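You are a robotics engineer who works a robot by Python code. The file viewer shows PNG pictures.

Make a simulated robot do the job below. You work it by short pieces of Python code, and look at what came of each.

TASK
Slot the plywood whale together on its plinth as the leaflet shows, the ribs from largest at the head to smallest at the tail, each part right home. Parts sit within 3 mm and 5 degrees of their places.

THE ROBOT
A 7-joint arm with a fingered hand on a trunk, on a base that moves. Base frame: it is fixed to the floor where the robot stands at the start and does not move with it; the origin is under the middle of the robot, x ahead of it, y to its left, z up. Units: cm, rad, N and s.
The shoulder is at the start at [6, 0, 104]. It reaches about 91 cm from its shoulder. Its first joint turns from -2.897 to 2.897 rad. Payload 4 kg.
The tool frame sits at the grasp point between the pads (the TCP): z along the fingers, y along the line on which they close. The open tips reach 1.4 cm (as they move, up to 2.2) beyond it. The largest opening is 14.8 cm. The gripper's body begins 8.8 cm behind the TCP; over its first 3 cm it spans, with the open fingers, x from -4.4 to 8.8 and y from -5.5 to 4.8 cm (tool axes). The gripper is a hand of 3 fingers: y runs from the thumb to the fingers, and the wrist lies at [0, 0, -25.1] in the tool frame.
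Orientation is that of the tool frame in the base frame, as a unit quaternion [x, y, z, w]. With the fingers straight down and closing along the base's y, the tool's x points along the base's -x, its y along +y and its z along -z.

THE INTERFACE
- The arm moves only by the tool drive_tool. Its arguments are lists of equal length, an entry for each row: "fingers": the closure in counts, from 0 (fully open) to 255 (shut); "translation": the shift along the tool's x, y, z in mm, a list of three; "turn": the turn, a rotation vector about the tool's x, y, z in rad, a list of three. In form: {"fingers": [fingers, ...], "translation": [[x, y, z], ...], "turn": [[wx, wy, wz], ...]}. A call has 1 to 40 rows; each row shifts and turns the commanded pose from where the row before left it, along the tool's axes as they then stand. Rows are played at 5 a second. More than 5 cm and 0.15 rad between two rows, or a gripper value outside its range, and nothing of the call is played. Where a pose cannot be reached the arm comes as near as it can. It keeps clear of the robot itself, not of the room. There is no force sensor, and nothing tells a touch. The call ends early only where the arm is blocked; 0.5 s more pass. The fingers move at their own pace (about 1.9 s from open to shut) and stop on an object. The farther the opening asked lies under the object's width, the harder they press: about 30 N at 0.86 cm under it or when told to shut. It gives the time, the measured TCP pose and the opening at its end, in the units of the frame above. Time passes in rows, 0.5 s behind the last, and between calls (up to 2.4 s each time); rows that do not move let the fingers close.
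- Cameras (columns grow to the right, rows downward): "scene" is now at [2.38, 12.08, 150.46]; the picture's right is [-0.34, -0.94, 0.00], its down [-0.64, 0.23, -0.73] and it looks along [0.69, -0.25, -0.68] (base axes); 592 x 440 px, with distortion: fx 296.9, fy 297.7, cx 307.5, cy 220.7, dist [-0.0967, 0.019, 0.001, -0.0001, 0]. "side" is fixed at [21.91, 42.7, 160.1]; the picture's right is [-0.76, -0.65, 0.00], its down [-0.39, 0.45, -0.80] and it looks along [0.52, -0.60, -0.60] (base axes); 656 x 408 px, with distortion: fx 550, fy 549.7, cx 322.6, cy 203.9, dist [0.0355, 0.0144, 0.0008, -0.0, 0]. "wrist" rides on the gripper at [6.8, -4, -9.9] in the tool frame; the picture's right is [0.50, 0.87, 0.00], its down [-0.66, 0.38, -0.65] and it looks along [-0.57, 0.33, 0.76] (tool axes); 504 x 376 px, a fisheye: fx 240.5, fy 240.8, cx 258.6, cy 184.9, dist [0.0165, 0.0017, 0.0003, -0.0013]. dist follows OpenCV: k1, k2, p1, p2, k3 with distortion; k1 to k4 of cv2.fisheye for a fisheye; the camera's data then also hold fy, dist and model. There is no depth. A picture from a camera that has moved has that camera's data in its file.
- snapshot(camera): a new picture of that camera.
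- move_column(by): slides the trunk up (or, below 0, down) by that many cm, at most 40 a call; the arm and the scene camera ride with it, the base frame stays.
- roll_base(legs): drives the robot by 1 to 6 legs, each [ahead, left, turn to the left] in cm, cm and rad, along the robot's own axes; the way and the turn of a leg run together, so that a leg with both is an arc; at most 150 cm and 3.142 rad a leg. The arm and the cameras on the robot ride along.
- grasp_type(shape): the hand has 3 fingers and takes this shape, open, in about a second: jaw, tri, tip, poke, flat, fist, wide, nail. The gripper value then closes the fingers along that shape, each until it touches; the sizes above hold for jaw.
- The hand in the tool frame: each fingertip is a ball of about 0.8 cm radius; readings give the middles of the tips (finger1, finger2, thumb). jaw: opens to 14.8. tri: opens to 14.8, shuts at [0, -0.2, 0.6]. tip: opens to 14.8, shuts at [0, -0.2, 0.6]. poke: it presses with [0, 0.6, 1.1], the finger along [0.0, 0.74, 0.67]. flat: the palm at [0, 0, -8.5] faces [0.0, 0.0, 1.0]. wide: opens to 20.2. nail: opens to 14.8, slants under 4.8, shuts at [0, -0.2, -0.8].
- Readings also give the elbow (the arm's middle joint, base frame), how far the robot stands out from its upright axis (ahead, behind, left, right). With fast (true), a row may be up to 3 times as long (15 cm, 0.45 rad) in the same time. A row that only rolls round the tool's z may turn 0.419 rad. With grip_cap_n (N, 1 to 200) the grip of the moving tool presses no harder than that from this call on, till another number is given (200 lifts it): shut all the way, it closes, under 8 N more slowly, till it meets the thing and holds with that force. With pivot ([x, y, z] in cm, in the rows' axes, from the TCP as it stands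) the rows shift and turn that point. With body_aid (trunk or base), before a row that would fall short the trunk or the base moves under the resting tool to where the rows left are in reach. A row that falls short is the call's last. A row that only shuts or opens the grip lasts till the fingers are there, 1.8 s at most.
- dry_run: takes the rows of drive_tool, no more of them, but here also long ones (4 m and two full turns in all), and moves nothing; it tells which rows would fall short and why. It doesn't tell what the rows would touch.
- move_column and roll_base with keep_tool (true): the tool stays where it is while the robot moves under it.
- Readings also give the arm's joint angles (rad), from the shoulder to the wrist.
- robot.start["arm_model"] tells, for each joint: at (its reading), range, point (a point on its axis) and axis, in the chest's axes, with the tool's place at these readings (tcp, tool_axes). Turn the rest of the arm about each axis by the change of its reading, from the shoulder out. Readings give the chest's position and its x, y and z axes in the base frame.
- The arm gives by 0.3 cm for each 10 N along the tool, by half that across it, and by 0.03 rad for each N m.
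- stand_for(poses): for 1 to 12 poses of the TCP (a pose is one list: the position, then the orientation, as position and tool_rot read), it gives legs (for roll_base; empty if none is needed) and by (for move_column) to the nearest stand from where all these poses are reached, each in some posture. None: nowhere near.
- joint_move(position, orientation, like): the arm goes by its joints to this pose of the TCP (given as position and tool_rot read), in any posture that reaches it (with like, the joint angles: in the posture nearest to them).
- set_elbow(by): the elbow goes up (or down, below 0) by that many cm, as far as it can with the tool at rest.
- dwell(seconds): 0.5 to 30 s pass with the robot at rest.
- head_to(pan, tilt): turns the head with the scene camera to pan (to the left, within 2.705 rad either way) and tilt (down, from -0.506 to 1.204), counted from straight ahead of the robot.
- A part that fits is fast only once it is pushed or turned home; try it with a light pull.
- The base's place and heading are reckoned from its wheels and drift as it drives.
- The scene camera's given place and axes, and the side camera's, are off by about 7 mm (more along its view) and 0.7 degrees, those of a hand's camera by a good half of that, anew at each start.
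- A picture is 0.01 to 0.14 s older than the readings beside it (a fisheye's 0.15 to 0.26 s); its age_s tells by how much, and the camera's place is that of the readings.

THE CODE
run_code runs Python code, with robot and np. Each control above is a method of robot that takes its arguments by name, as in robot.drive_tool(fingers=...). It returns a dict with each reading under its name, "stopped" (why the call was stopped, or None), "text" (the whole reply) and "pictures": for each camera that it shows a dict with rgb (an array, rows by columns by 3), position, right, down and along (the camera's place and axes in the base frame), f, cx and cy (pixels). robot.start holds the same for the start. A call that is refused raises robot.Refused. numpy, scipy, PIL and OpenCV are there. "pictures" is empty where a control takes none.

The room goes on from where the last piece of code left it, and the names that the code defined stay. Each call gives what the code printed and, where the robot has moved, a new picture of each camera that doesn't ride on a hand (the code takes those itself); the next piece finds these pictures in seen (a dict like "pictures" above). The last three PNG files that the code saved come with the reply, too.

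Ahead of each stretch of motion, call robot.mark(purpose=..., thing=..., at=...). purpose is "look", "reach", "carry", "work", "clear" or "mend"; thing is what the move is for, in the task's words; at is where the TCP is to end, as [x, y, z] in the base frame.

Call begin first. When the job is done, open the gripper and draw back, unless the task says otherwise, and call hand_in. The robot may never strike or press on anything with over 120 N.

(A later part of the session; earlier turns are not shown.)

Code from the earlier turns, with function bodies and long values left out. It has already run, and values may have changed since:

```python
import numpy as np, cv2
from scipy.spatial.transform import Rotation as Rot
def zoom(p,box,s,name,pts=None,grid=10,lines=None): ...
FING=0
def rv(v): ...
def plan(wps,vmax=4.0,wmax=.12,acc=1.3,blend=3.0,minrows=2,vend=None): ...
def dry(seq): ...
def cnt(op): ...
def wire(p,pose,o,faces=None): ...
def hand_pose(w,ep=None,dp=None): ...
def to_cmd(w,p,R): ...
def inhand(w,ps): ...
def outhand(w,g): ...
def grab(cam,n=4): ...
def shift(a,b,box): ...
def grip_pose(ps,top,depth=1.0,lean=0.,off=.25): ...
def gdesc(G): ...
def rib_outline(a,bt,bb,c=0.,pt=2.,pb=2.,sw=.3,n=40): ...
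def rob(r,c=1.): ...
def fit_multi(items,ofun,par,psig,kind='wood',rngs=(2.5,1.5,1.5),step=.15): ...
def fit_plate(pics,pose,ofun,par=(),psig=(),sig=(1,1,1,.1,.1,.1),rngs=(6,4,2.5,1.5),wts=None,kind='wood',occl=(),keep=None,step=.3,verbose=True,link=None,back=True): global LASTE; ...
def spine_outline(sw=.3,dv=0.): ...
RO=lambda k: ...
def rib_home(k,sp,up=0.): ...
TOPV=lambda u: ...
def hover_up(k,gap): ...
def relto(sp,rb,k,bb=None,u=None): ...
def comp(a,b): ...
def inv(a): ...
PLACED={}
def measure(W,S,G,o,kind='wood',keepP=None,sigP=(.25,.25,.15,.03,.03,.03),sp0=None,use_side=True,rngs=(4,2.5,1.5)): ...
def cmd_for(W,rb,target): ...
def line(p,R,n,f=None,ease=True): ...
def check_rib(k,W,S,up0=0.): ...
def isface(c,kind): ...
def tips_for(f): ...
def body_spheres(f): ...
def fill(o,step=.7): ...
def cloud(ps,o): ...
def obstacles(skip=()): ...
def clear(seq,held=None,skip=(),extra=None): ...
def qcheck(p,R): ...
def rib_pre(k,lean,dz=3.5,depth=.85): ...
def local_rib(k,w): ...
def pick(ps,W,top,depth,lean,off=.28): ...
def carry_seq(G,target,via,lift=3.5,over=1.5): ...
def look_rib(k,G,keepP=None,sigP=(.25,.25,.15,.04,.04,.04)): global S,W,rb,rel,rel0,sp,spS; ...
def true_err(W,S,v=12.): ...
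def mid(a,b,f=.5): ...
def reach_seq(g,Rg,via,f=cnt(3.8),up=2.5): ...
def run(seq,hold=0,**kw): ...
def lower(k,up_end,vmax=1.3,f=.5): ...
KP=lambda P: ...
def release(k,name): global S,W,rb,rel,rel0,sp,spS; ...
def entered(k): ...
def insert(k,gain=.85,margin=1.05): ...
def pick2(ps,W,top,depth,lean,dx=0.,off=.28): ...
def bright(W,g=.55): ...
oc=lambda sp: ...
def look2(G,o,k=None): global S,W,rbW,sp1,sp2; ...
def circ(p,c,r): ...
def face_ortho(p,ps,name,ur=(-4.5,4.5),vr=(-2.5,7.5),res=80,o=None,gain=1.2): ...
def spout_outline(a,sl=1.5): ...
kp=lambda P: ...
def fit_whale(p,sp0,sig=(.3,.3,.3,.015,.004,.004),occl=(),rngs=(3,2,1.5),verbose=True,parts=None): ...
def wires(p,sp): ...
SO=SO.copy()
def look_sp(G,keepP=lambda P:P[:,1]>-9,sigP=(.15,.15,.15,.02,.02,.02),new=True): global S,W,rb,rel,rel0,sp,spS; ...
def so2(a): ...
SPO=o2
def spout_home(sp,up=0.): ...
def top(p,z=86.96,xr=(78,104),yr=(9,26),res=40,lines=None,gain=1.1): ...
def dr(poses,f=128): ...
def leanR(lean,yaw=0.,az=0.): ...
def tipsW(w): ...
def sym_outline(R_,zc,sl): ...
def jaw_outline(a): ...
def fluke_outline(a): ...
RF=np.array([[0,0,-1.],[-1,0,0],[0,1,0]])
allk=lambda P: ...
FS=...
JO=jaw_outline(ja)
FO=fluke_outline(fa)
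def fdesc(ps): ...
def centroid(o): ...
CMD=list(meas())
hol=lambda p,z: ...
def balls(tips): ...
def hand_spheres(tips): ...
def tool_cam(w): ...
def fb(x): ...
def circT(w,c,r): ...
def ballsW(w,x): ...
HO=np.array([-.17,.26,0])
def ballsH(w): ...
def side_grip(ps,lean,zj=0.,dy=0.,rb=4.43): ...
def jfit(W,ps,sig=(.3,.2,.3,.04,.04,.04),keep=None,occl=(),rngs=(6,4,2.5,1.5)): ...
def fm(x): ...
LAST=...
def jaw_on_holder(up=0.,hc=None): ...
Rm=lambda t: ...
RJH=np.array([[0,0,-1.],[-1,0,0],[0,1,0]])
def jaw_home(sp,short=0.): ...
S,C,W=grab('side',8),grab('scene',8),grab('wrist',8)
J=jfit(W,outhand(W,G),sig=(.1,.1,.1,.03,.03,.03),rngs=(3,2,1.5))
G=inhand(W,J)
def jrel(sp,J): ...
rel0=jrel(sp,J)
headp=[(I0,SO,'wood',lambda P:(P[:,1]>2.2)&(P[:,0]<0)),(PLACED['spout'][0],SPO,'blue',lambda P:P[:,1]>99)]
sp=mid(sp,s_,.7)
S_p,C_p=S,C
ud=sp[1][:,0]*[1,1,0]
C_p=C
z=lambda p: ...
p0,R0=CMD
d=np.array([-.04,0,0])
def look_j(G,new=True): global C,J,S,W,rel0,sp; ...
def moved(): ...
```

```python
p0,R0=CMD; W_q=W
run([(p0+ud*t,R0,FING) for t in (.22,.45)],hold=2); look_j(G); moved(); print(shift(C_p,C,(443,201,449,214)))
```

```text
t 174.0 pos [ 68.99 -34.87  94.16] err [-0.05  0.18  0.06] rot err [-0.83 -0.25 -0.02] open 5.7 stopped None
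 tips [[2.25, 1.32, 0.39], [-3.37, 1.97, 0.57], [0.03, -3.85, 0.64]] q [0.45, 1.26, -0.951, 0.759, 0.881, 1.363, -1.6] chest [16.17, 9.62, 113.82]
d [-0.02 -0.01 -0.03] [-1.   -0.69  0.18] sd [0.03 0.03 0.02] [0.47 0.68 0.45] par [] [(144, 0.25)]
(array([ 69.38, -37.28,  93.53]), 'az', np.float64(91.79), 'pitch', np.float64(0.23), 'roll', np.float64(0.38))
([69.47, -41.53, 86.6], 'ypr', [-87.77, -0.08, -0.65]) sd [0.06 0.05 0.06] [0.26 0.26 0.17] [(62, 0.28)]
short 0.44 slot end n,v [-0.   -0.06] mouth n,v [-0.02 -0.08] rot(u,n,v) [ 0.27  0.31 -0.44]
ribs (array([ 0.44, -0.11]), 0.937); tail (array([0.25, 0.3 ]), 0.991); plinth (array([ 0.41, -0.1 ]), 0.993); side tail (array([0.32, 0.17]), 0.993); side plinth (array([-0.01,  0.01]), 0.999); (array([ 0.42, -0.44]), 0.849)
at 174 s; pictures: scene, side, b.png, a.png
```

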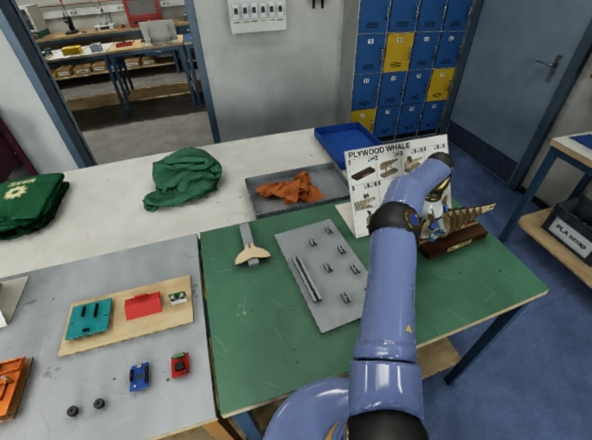

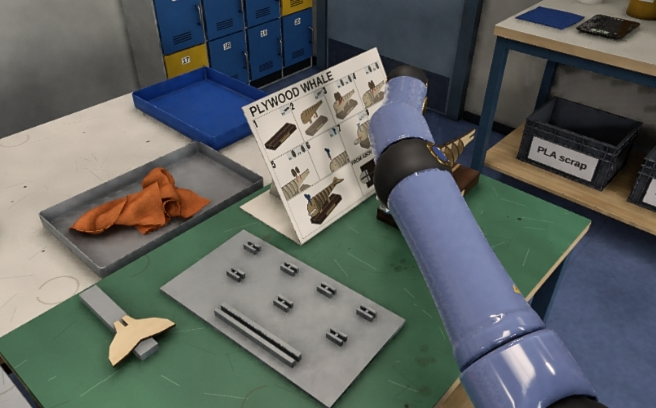

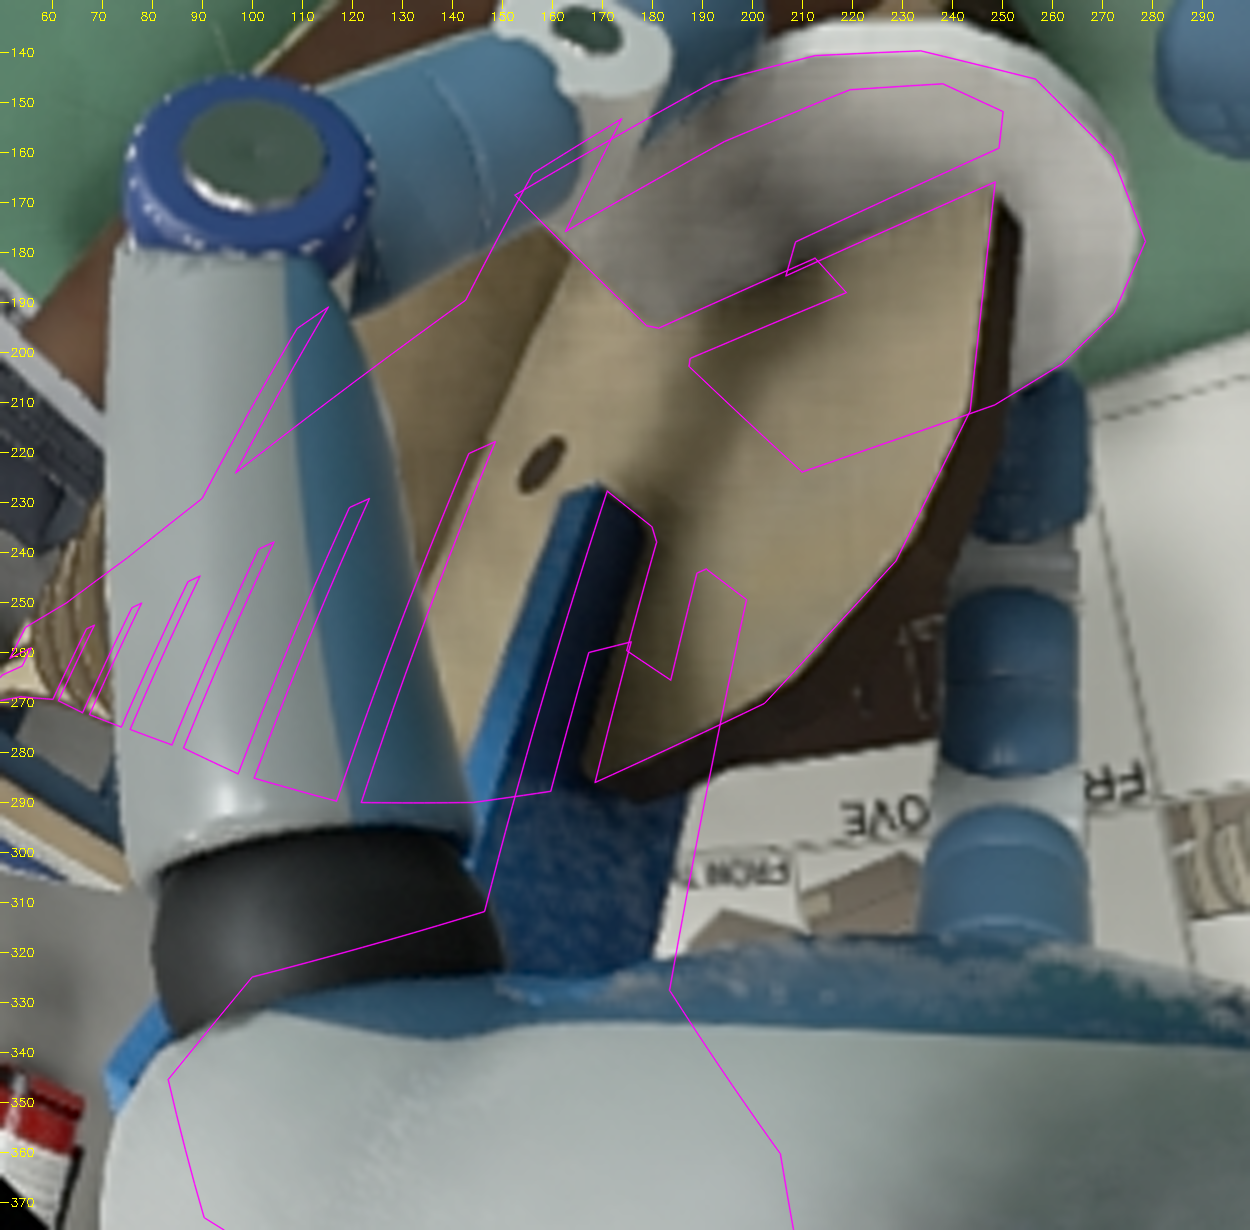

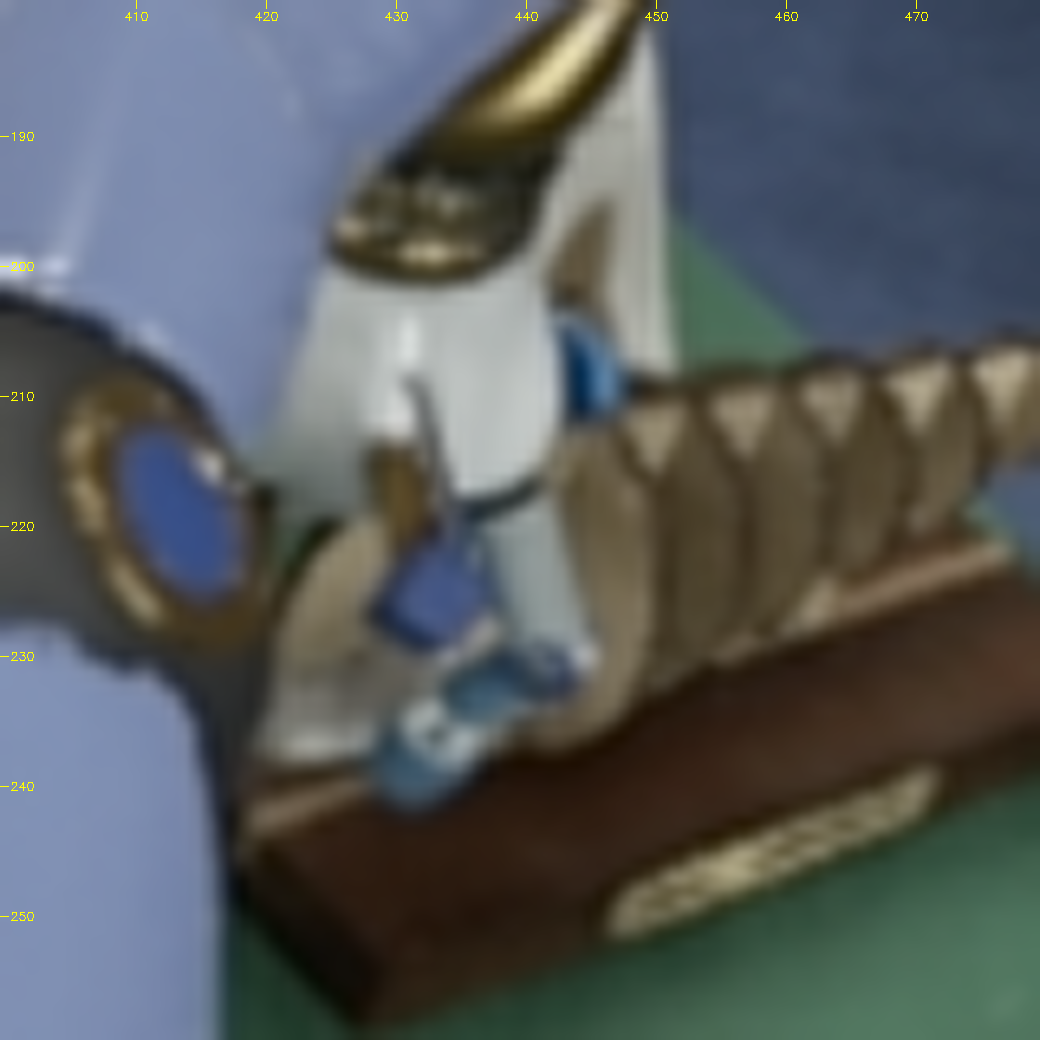

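```python
look_j(G); moved()
zoom(bright(W,.7),(0,0,504,376),2,'c.png')
print(JO.round(2).tolist()); print(SPO.round(2).tolist()); print(PLACED['spout'][0])
t,Rh=hand_pose(W); print('hand in spine', comp(inv(sp),[t,Rh])); print('balls in spine',(((ballsH(W)@Rh.T+t)-sp[0])@sp[1]).round(2))
```

```text
d [-0.02 -0.01 -0.03] [-1.04 -0.7   0.15] sd [0.03 0.03 0.02] [0.45 0.58 0.44] par [] [(150, 0.25)]
(array([ 69.38, -37.28,  93.53]), 'az', np.float64(91.78), 'pitch', np.float64(0.26), 'roll', np.float64(0.35))
([69.44, -41.52, 86.62], 'ypr', [-87.75, -0.1, -0.7]) sd [0.06 0.05 0.06] [0.26 0.26 0.17] [(64, 0.27)]
short 0.43 slot end n,v [ 0.02 -0.09] mouth n,v [-0.  -0.1] rot(u,n,v) [ 0.35  0.37 -0.47]
ribs (array([ 0.44, -0.1 ]), 0.936); tail (array([0.25, 0.31]), 0.991); plinth (array([ 0.41, -0.09]), 0.993); side tail (array([0.33, 0.17]), 0.993); side plinth (array([-0.03,  0.01]), 0.999); def body_spheres(f):
    return np.r_[hand_spheres(tips_for(f)),[[x,y,z,2.6] for z in (-11,-13) for x,y in ((2,2.2),(-2,2.2),(2,-2.2),(-2,-2.2),(0,0))],[[0,0,z,4.5] for z in (-16,-20)],[[0,0,-25,6.5],[7.2,-4.2,-10.6,1.9],[4.5,-2.6,-11,.8]]]

[[-0.31, 0.0], [-0.31, -2.57], [-0.42, -2.69], [-2.85, -2.69], [-2.82, 0.53], [-2.54, 1.67], [-2.06, 2.65], [-1.22, 3.48], [0.0, 3.71], [1.22, 3.48], [2.06, 2.65], [2.54, 1.67], [2.82, 0.53], [2.85, -2.69], [0.42, -2.69], [0.31, -2.57], [0.31, 0.0]]
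[[-0.31, 0.0], [-0.31, -1.28], [-0.42, -1.4], [-1.08, -1.4], [-1.08, 2.95], [-2.86, 4.21], [-3.25, 5.15], [-2.75, 6.0], [-1.57, 6.32], [0.0, 5.62], [1.57, 6.32], [2.75, 6.0], [3.25, 5.15], [2.86, 4.21], [1.08, 2.95], [1.08, -1.4], [0.42, -1.4], [0.31, -1.28], [0.31, 0.0]]
[array([-2.6,  0. , 12.1]), array([[ 0., -1.,  0.],
       [ 1.,  0.,  0.],
       [ 0.,  0.,  1.]])]
hand in spine [array([-6.69, -0.32,  7.58]), array([[-0.87, -0.49,  0.05],
       [-0.49,  0.87,  0.02],
       [-0.05, -0.01, -1.  ]])]
balls in spine [[-9.59  0.05  6.75]
 [-4.5   3.68  6.88]
 [-4.58 -3.66  6.7 ]]
at 174 s; pictures: b.png, a.png, c.png
```

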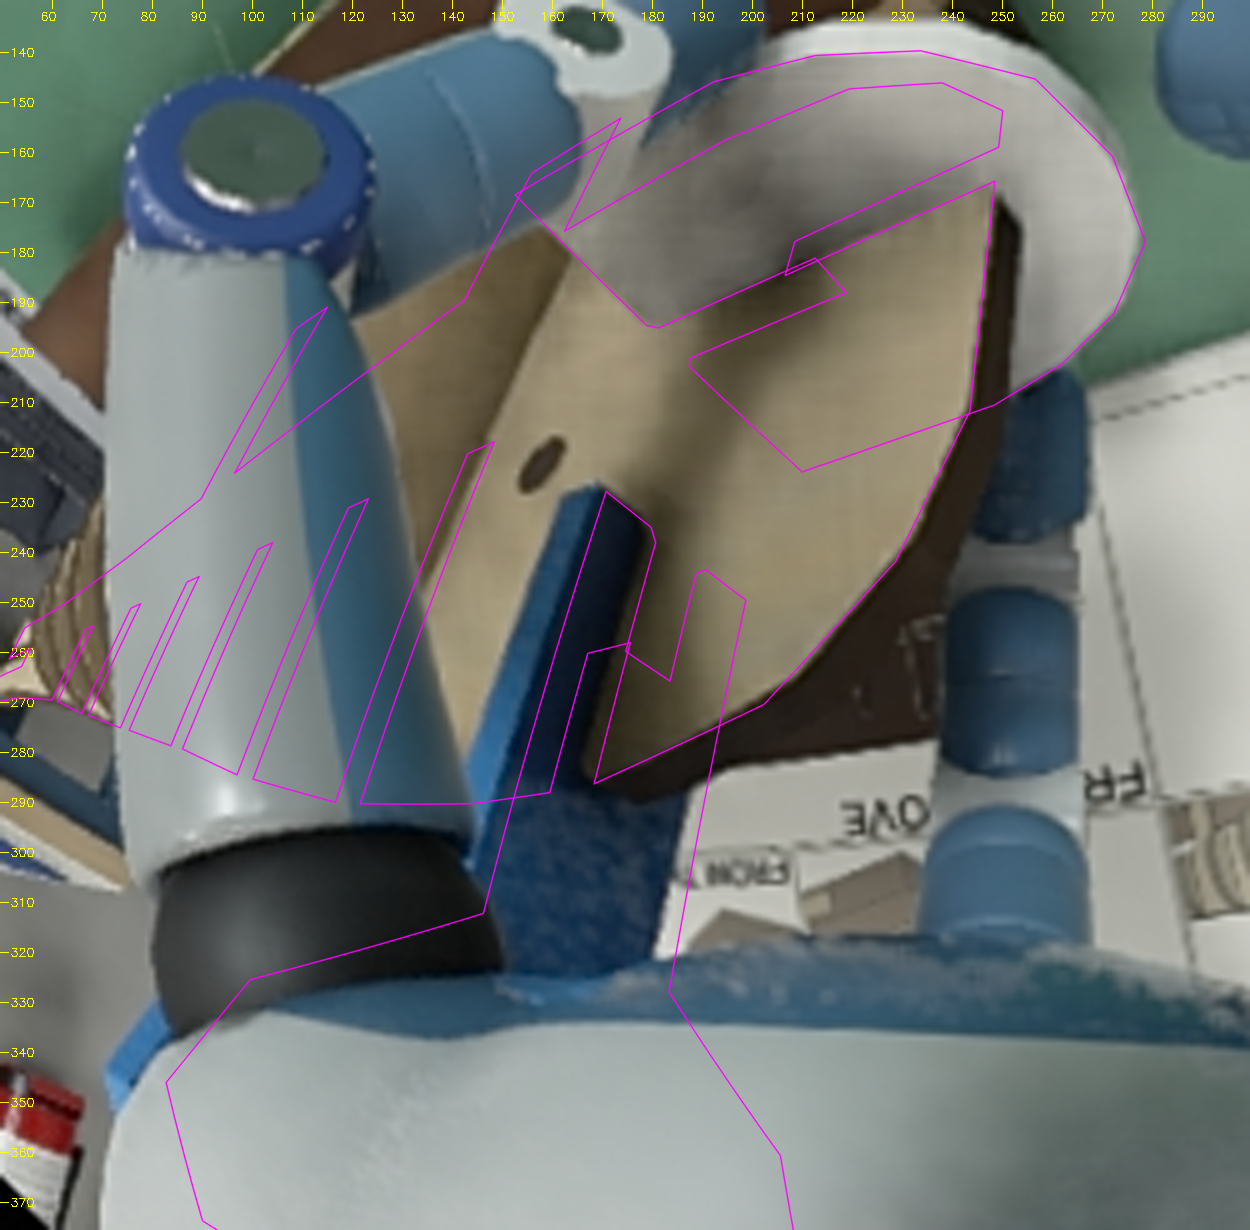

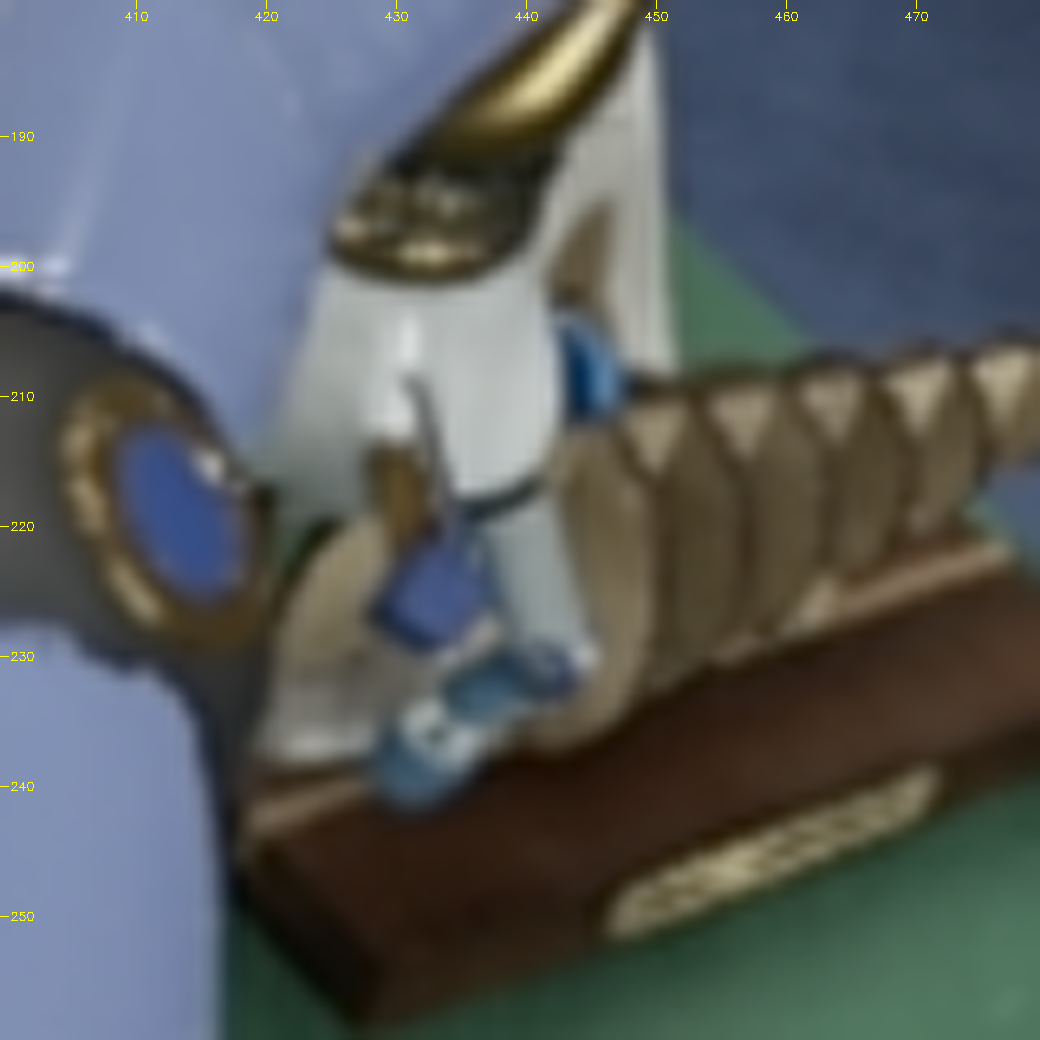

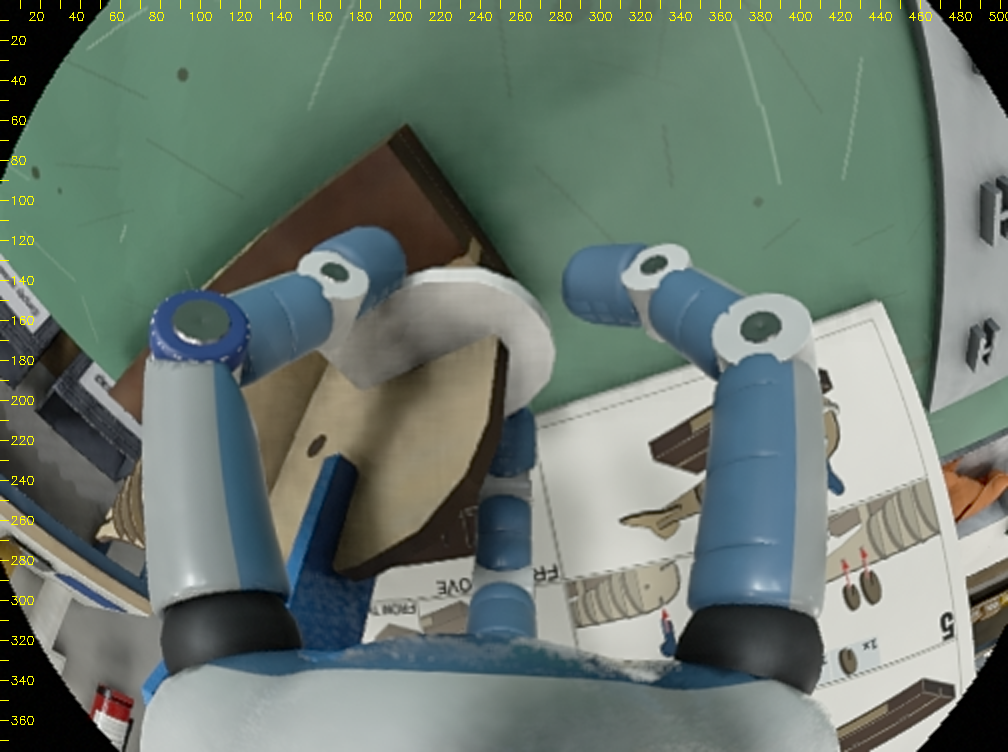

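```python
t,Rh=hand_pose(W); B=ballsH(W)@Rh.T+t; c=(B[1]+B[2])/2; ax=B[1]-B[2]; ax/=np.linalg.norm(ax)
dR=rv(-ax*np.radians(4)); print('top moves',dR@np.array([0,0,10.])-[0,0,10])
p1=c+dR@(t-c)+ud*.45+[0,0,-.10]; R1=dR@Rh
pc,Rc=to_cmd(W,p1,R1); print(pc,CMD[0])
seq=line(pc,Rc,5); dry(seq)
```

```text
top moves [-0.02  0.7  -0.02]
[ 69.06 -35.45  93.85] [ 69.04 -35.05  94.1 ]
5 rows: every row is in reach
fingertips at the last pose, as now bent (base frame): [[68.9, -32.9, 93.1], [72.5, -37.4, 93.4], [65.8, -37.5, 93.4]]
at 174 s; pictures: scene, side
```

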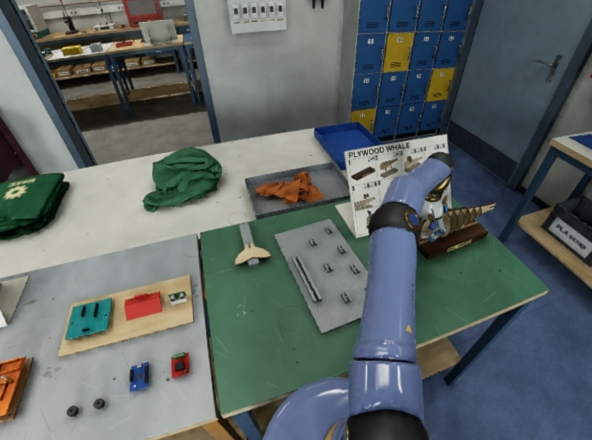

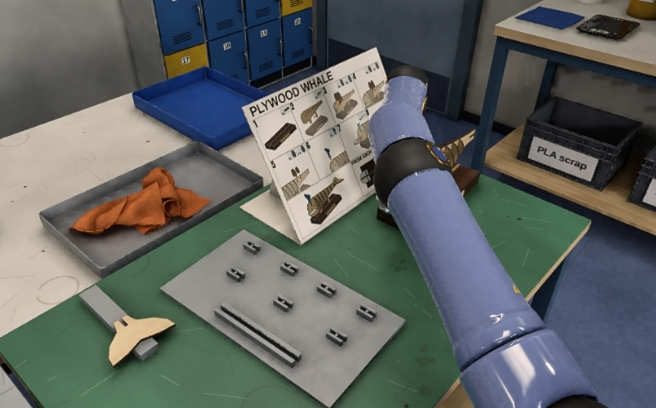

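```python
robot.mark(purpose='work',thing='jaw',at=pc.tolist())
r=run(seq,hold=2,grip_cap_n=6)
look_j(G); moved()
```

```text
t 175.5 pos [ 69.12 -35.33  93.77] err [ 0.06  0.12 -0.08] rot err [-0.27 -0.2  -0.01] open 5.66 stopped None
 tips [[2.25, 1.32, 0.39], [-3.35, 1.99, 0.56], [0.03, -3.85, 0.64]] q [0.401, 1.246, -0.969, 0.84, 0.871, 1.281, -1.616] chest [16.17, 9.62, 113.81]
d [-0.01 -0.03 -0.01] [-2.91 -1.31 -0.77] sd [0.03 0.04 0.02] [0.44 0.69 0.47] par [] [(147, 0.25)]
(array([ 69.55, -37.74,  93.31]), 'az', np.float64(91.18), 'pitch', np.float64(-1.29), 'roll', np.float64(-0.61))
([69.56, -41.45, 86.47], 'ypr', [-87.78, -0.15, -0.72]) sd [0.06 0.05 0.05] [0.27 0.25 0.17] [(70, 0.29)]
short -0.11 slot end n,v [ 0.06 -0.15] mouth n,v [ 0.01 -0.1 ] rot(u,n,v) [ 1.31 -1.13 -1.03]
ribs (array([ 0.32, -0.01]), 0.958); tail (array([0.18, 0.13]), 0.992); plinth (array([ 0.26, -0.09]), 0.997); side tail (array([ 0.23, -0.09]), 0.997); side plinth (array([-0.03, -0.01]), 0.999);
at 176 s; pictures: scene, side, b.png, a.png
```

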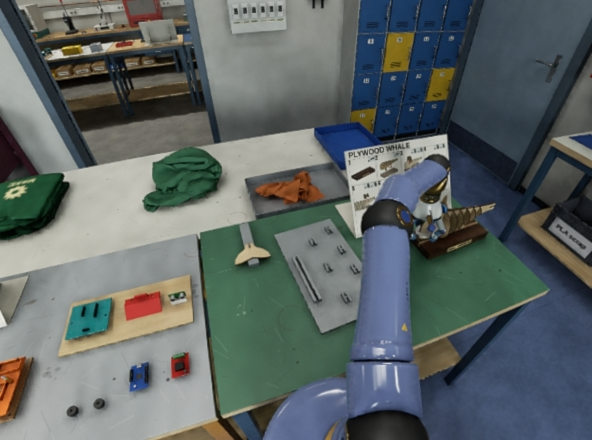

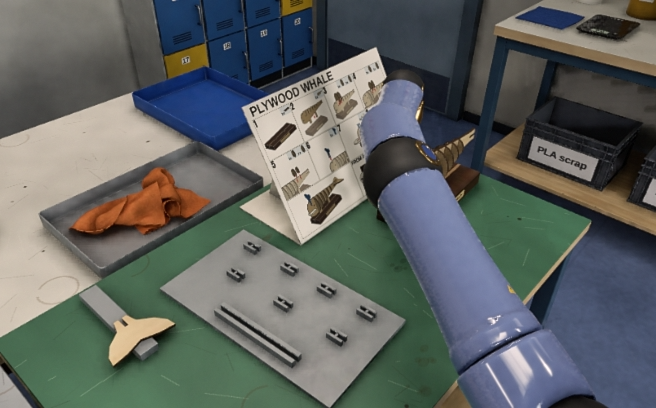

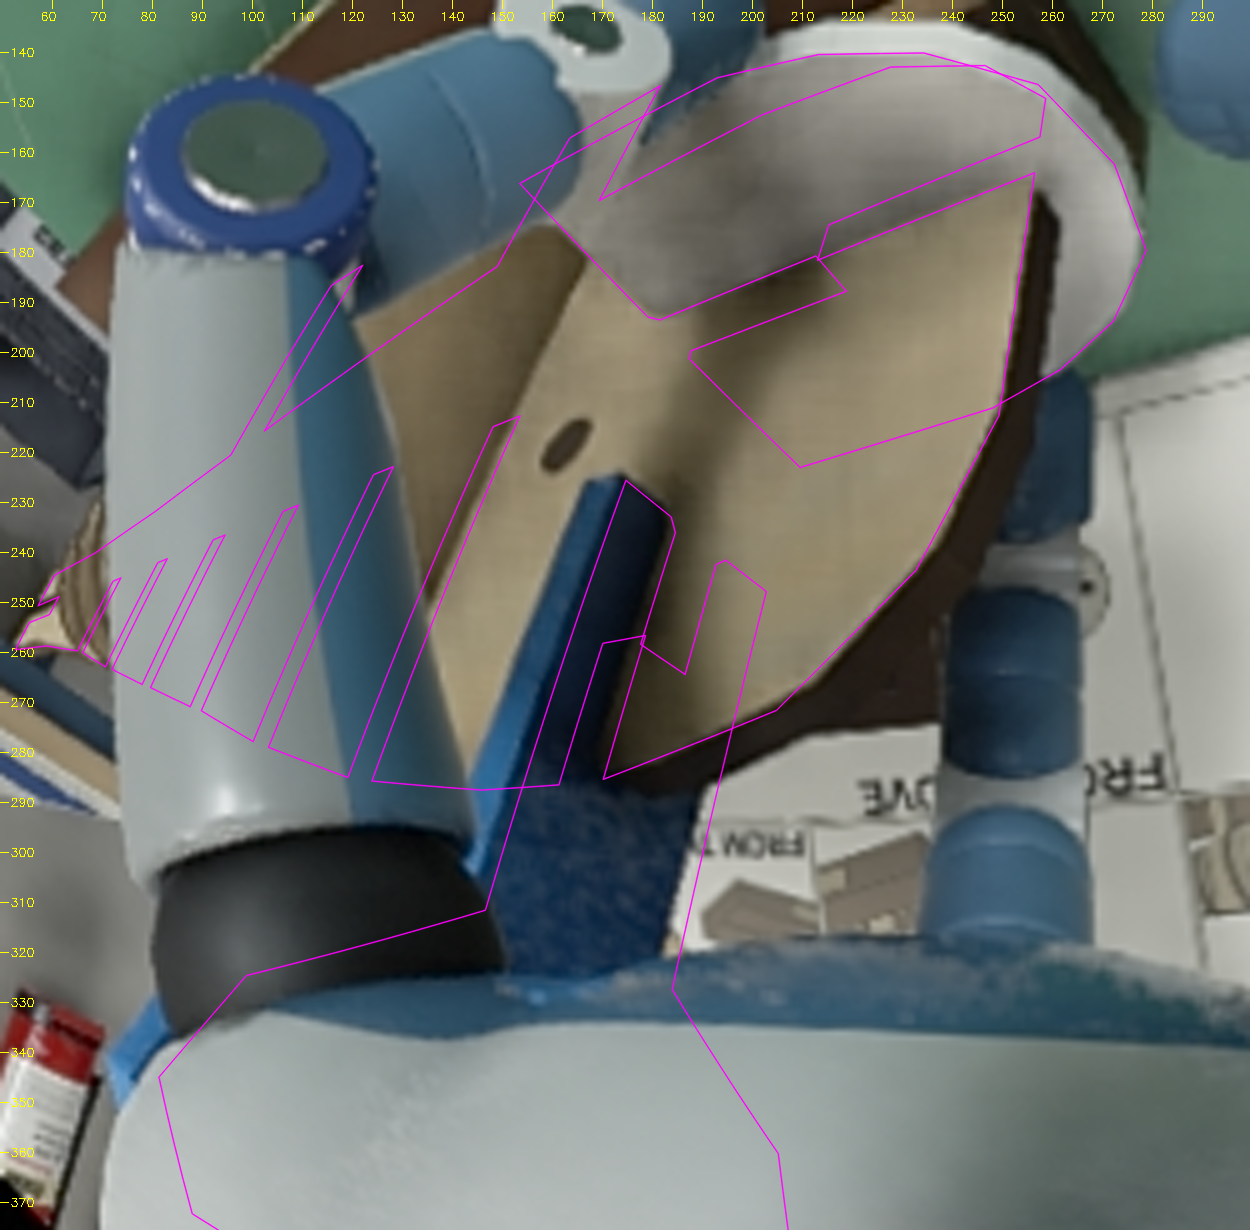

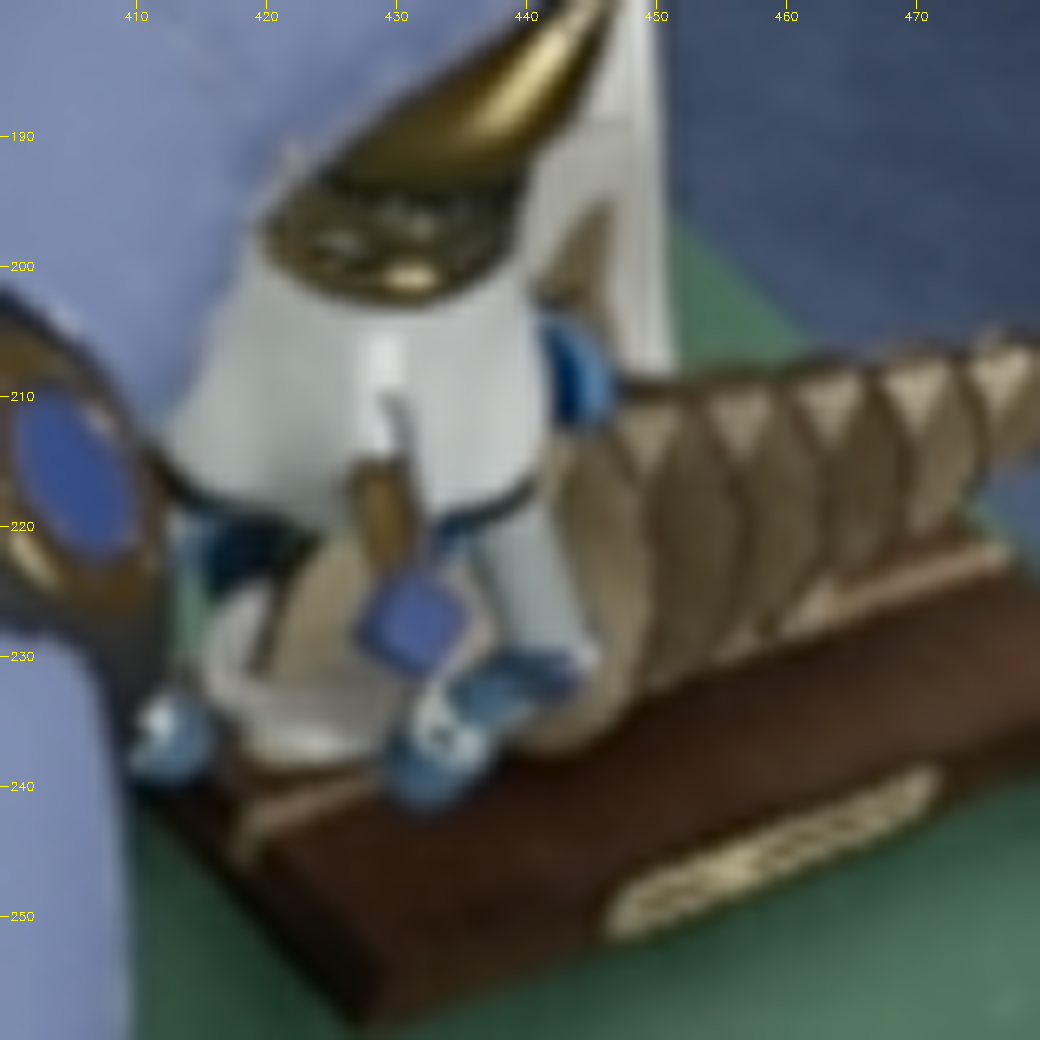

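```python
W_prev,J_prev,sp_prev=W,J,sp
pc=CMD[0]+ud*.17+[-.03,0,.03]
robot.mark(purpose='work',thing='jaw',at=pc.tolist())
r=run(line(pc,CMD[1],2),hold=2,grip_cap_n=6)
look_j(G); moved()
print('jaw in hand before/after',inhand(W_prev,J_prev)[0],inhand(W,J)[0])
print('wrist px shift: eye',shift(W_prev,W,(152,205,178,228)),'nose',shift(W_prev,W,(235,160,268,200)),'jaw edge',shift(W_prev,W,(250,135,282,175)),'prong',shift(W_prev,W,(165,175,195,200)))
```

```text
t 176.4 pos [ 69.06 -35.56  93.92] err [0.03 0.06 0.04] rot err [-0.27 -0.2  -0.01] open 5.65 stopped None
 tips [[2.25, 1.32, 0.39], [-3.25, 2.04, 0.59], [0.03, -3.85, 0.64]] q [0.407, 1.246, -0.969, 0.833, 0.869, 1.285, -1.614] chest [16.0, 9.66, 113.92]
d [-0.03 -0.03  0.05] [-3.19 -0.66 -0.59] sd [0.03 0.04 0.02] [0.45 0.7  0.52] par [] [(147, 0.32)]
(array([ 69.49, -37.88,  93.42]), 'az', np.float64(91.81), 'pitch', np.float64(-1.01), 'roll', np.float64(-0.34))
([69.53, -41.62, 86.5], 'ypr', [-87.78, -0.1, -0.81]) sd [0.06 0.05 0.05] [0.27 0.26 0.17] [(67, 0.33)]
short -0.07 slot end n,v [ 0.01 -0.08] mouth n,v [-0.01 -0.03] rot(u,n,v) [ 1.15 -0.91 -0.42]
ribs (array([ 0.34, -0.07]), 0.946); tail (array([0.24, 0.2 ]), 0.993); plinth (array([ 0.44, -0.11]), 0.993); side tail (array([0.3 , 0.01]), 0.996); side plinth (array([-0.01,  0.01]), 0.999); jaw in hand before/after [-2.26 -0.91  0.81] [-2.22 -0.86  0.81]
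wrist px shift: eye (array([ 0.81, -0.25]), 0.987) nose (array([ 1.03, -0.3 ]), 0.991) jaw edge (array([ 0.9 , -0.23]), 0.995) prong (array([ 0.81, -0.25]), 0.988)
at 176 s; pictures: scene, side, b.png, a.png
```

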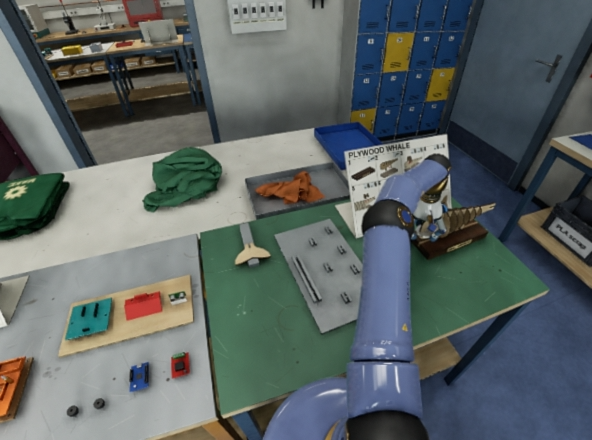

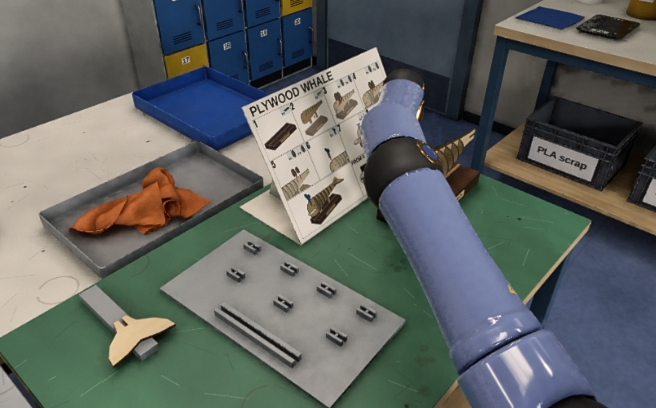

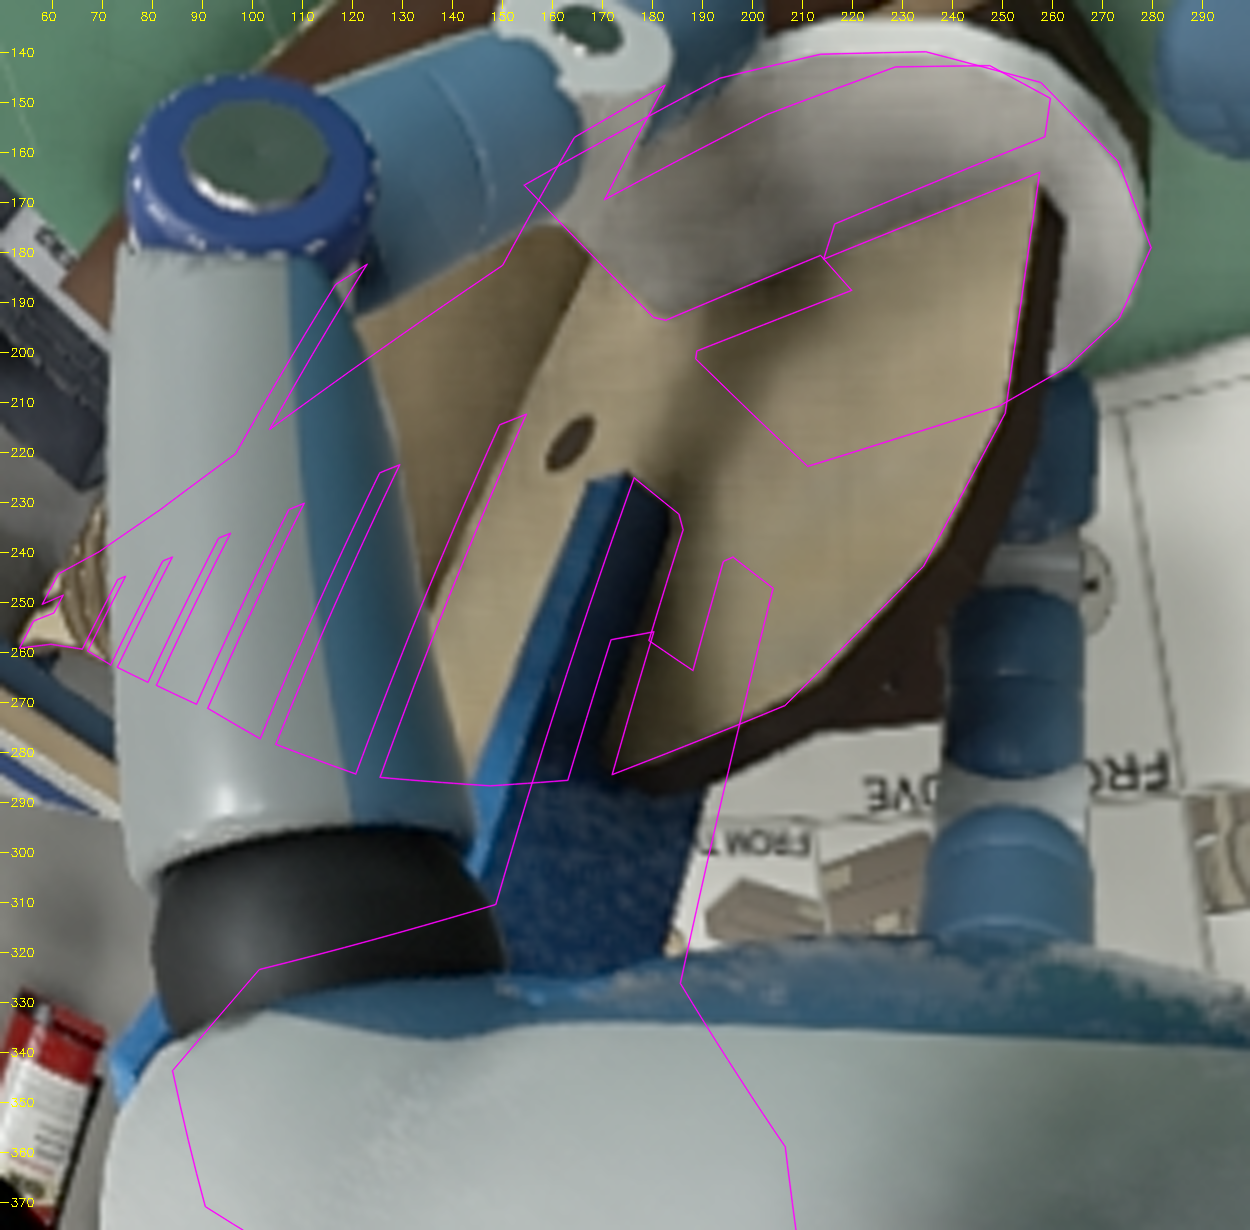

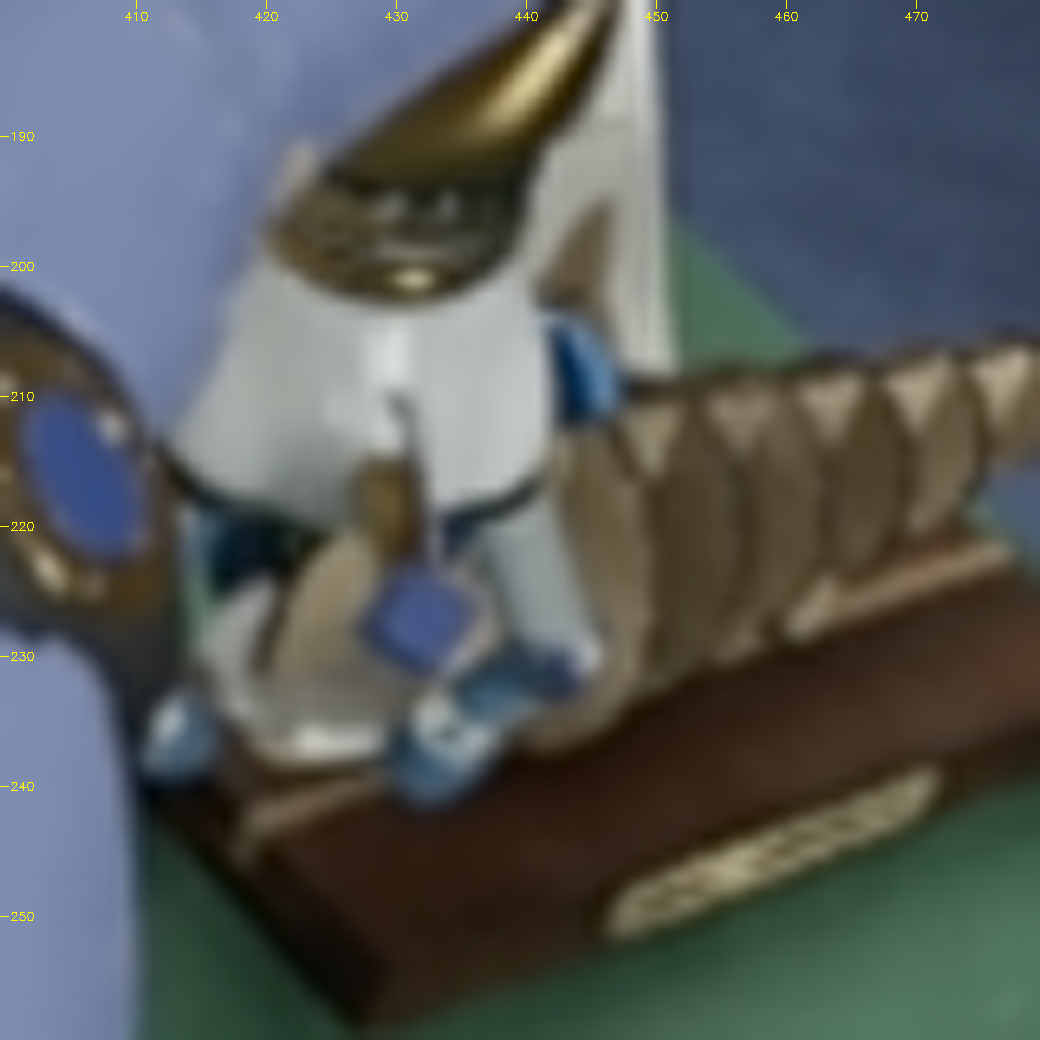

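```python
PLACED['jaw']=([np.array([-3.8,0,7.]),RJH],JO)
print(FO.round(2).tolist(),FS,RF)
print({k:LAST[k] for k in LAST if k not in('pictures','text','tips')})
fz=FS[1][:,2]; print(fz)
def fluke_grip(F,zc=1.62,up=0.):
    z=F[1][:,2].copy(); z[2]=0; z/=np.linalg.norm(z)
    Rt=np.c_[np.cross(-z,[0,0,-1.]),-z,[0,0,-1.]]
    return F[0]+z*zc+[0,0,.9+up]-Rt@HO,Rt
pF,RFg=fluke_grip(FS,4.07); print(pF,RFg)
p0,R0=CMD
rel=[(p0,R0,cnt(7.6))]
FING0=FING; FING=cnt(7.6)
way=plan([(p0-ud*6+[0,0,.6],R0,cnt(7.6),2.5),(np.array([71.,-16,98.5]),rv(.3*Rot.from_matrix(RFg@R0.T).as_rotvec())@R0,cnt(9),10),(pF+[-1,-2,9],RFg,cnt(10.8),5),(pF+[0,0,4.5],RFg,cnt(10.8))],vmax=4.5,acc=1.0)
FING=FING0
seq=rel+way; dry(seq); clear(seq,skip=('placedjaw',)); clear(seq[1:]); print([ (s[0].round(1).tolist(),s[2]) for s in seq])
```

```text
[[-0.31, 0.0], [-0.31, -2.06], [-0.42, -2.18], [-1.18, -2.18], [-1.84, -0.03], [-4.23, 1.83], [-5.51, 3.8], [-5.82, 5.69], [-2.91, 5.27], [0.0, 4.23], [2.91, 5.27], [5.82, 5.69], [5.51, 3.8], [4.23, 1.83], [1.84, -0.03], [1.18, -2.18], [0.42, -2.18], [0.31, -2.06], [0.31, 0.0]] [array([87.84, 17.46, 86.66]), array([[-0.03,  0.  , -1.  ],
       [-1.  , -0.  ,  0.03],
       [-0.  ,  1.  ,  0.  ]])] [[ 0.  0. -1.]
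 [-1.  0.  0.]
 [ 0.  1.  0.]]
{'stopped': None, 't': 176.4, 'position': [69.06, -35.56, 93.92], 'tool_rot': [0.485, 0.873, -0.047, 0.031], 'opening': 5.65, 'shape': 'jaw', 'fingertips': [[2.25, 1.32, 0.39], [-3.25, 2.04, 0.59], [0.03, -3.85, 0.64]], 'joint angles': [0.407, 1.246, -0.969, 0.833, 0.869, 1.285, -1.614], 'elbow': [50.96, -5.94, 122.78], "joints allow a turn about the tool's z of": [4.712, -1.571], 'trunk travel left (down, up)': [-57.4, 1.6], 'robot x, y, heading': [16.07, 10.01, 0.006], 'stands out': [59.7, 32.0, 32.2, 49.6], 'chest position': [16.0, 9.66, 113.92], 'chest axes': [[1.0, 0.0046, 0.0], [-0.0046, 1.0, -0.0005], [0.0, 0.0005, 1.0]], 'head pan, tilt': [-0.346, 0.747]}
[-1.    0.03  0.  ]
[83.51 17.76 87.56] [[ 0.03  1.    0.  ]
 [ 1.   -0.03  0.  ]
 [ 0.   -0.   -1.  ]]
19 rows: every row is in reach
fingertips at the last pose, as now bent (base frame): [[84.9, 20.0, 91.6], [85.4, 14.5, 91.5], [79.7, 17.8, 91.4]]
clearance (cm,row): {'spine': (2.2, 0), 'placed1': (3.1, 0), 'placedspout': (-1.7, 0)} lowest z 90.1
clearance (cm,row): {'spine': (2.4, 0), 'placed1': (3.4, 0), 'placedspout': (-1.4, 0), 'placedjaw': (-0.1, 0)} lowest z 90.1
[([69.0, -35.6, 93.9], 124), ([69.0, -34.8, 94.0], 124), ([68.9, -33.1, 94.1], 124), ([68.9, -30.4, 94.5], 124), ([69.2, -26.9, 95.3], 119), ([69.9, -22.7, 96.5], 112), ([70.8, -18.5, 97.5], 105), ([71.9, -14.2, 98.0], 99), ([73.2, -10.0, 98.1], 94), ([74.7, -5.8, 97.9], 90), ([76.2, -1.7, 97.6], 86), ([77.7, 2.5, 97.4], 82), ([79.2, 6.6, 97.1], 78), ([80.6, 10.4, 96.9], 74), ([81.7, 13.5, 96.4], 71), ([82.6, 15.7, 95.2], 70), ([83.1, 16.9, 93.7], 69), ([83.4, 17.5, 92.6], 69), ([83.5, 17.8, 92.1], 69)]
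at 176 s; pictures: scene, side
```

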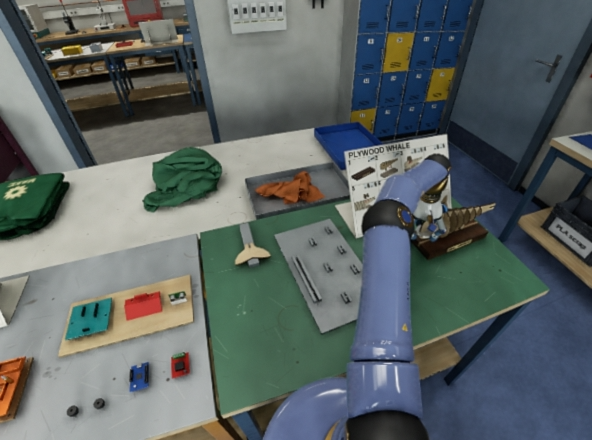

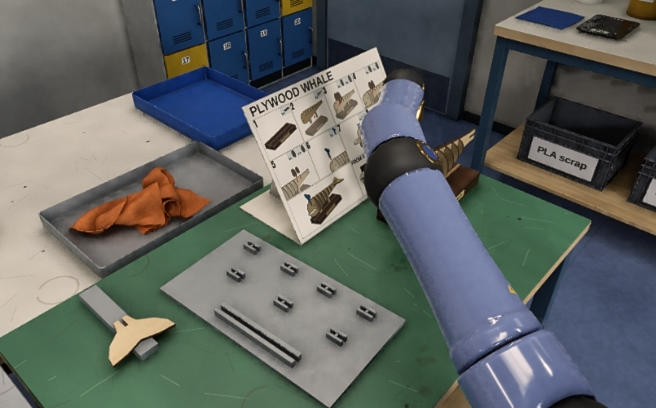

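```python
robot.mark(purpose='clear',thing='jaw',at=CMD[0].tolist())
r=run(rel,hold=0)
look_j(G); moved()
```

```text
t 177.7 pos [ 68.94 -35.74  93.96] err [-0.09 -0.12  0.08] rot err [-0.53 -0.2  -0.07] open 7.56 stopped None
 tips [[3.9, 2.22, 0.54], [-4.0, 2.43, 0.57], [-0.07, -4.67, 0.6]] q [0.405, 1.246, -0.969, 0.836, 0.869, 1.278, -1.616] chest [16.01, 9.63, 113.92]
d [-0.06 -0.02  0.14] [-3.08 -1.73  1.55] sd [0.02 0.04 0.02] [0.53 0.58 0.63] par [] [(158, 0.34)]
(array([ 69.39, -37.93,  93.4 ]), 'az', np.float64(90.7), 'pitch', np.float64(-1.46), 'roll', np.float64(1.71))
([69.45, -41.65, 86.53], 'ypr', [-87.76, -0.07, -0.94]) sd [0.05 0.04 0.04] [0.24 0.24 0.16] [(72, 0.26)]
short -0.09 slot end n,v [-0.03 -0.13] mouth n,v [-0.1  -0.06] rot(u,n,v) [-0.8  -1.36 -1.57]
ribs (array([ 0.39, -0.12]), 0.947); tail (array([0.23, 0.28]), 0.991); plinth (array([0.04, 0.03]), 0.998); side tail (array([0.36, 0.18]), 0.993); side plinth (array([-0.02,  0.  ]), 0.999);
at 178 s; pictures: scene, side, b.png, a.png
```

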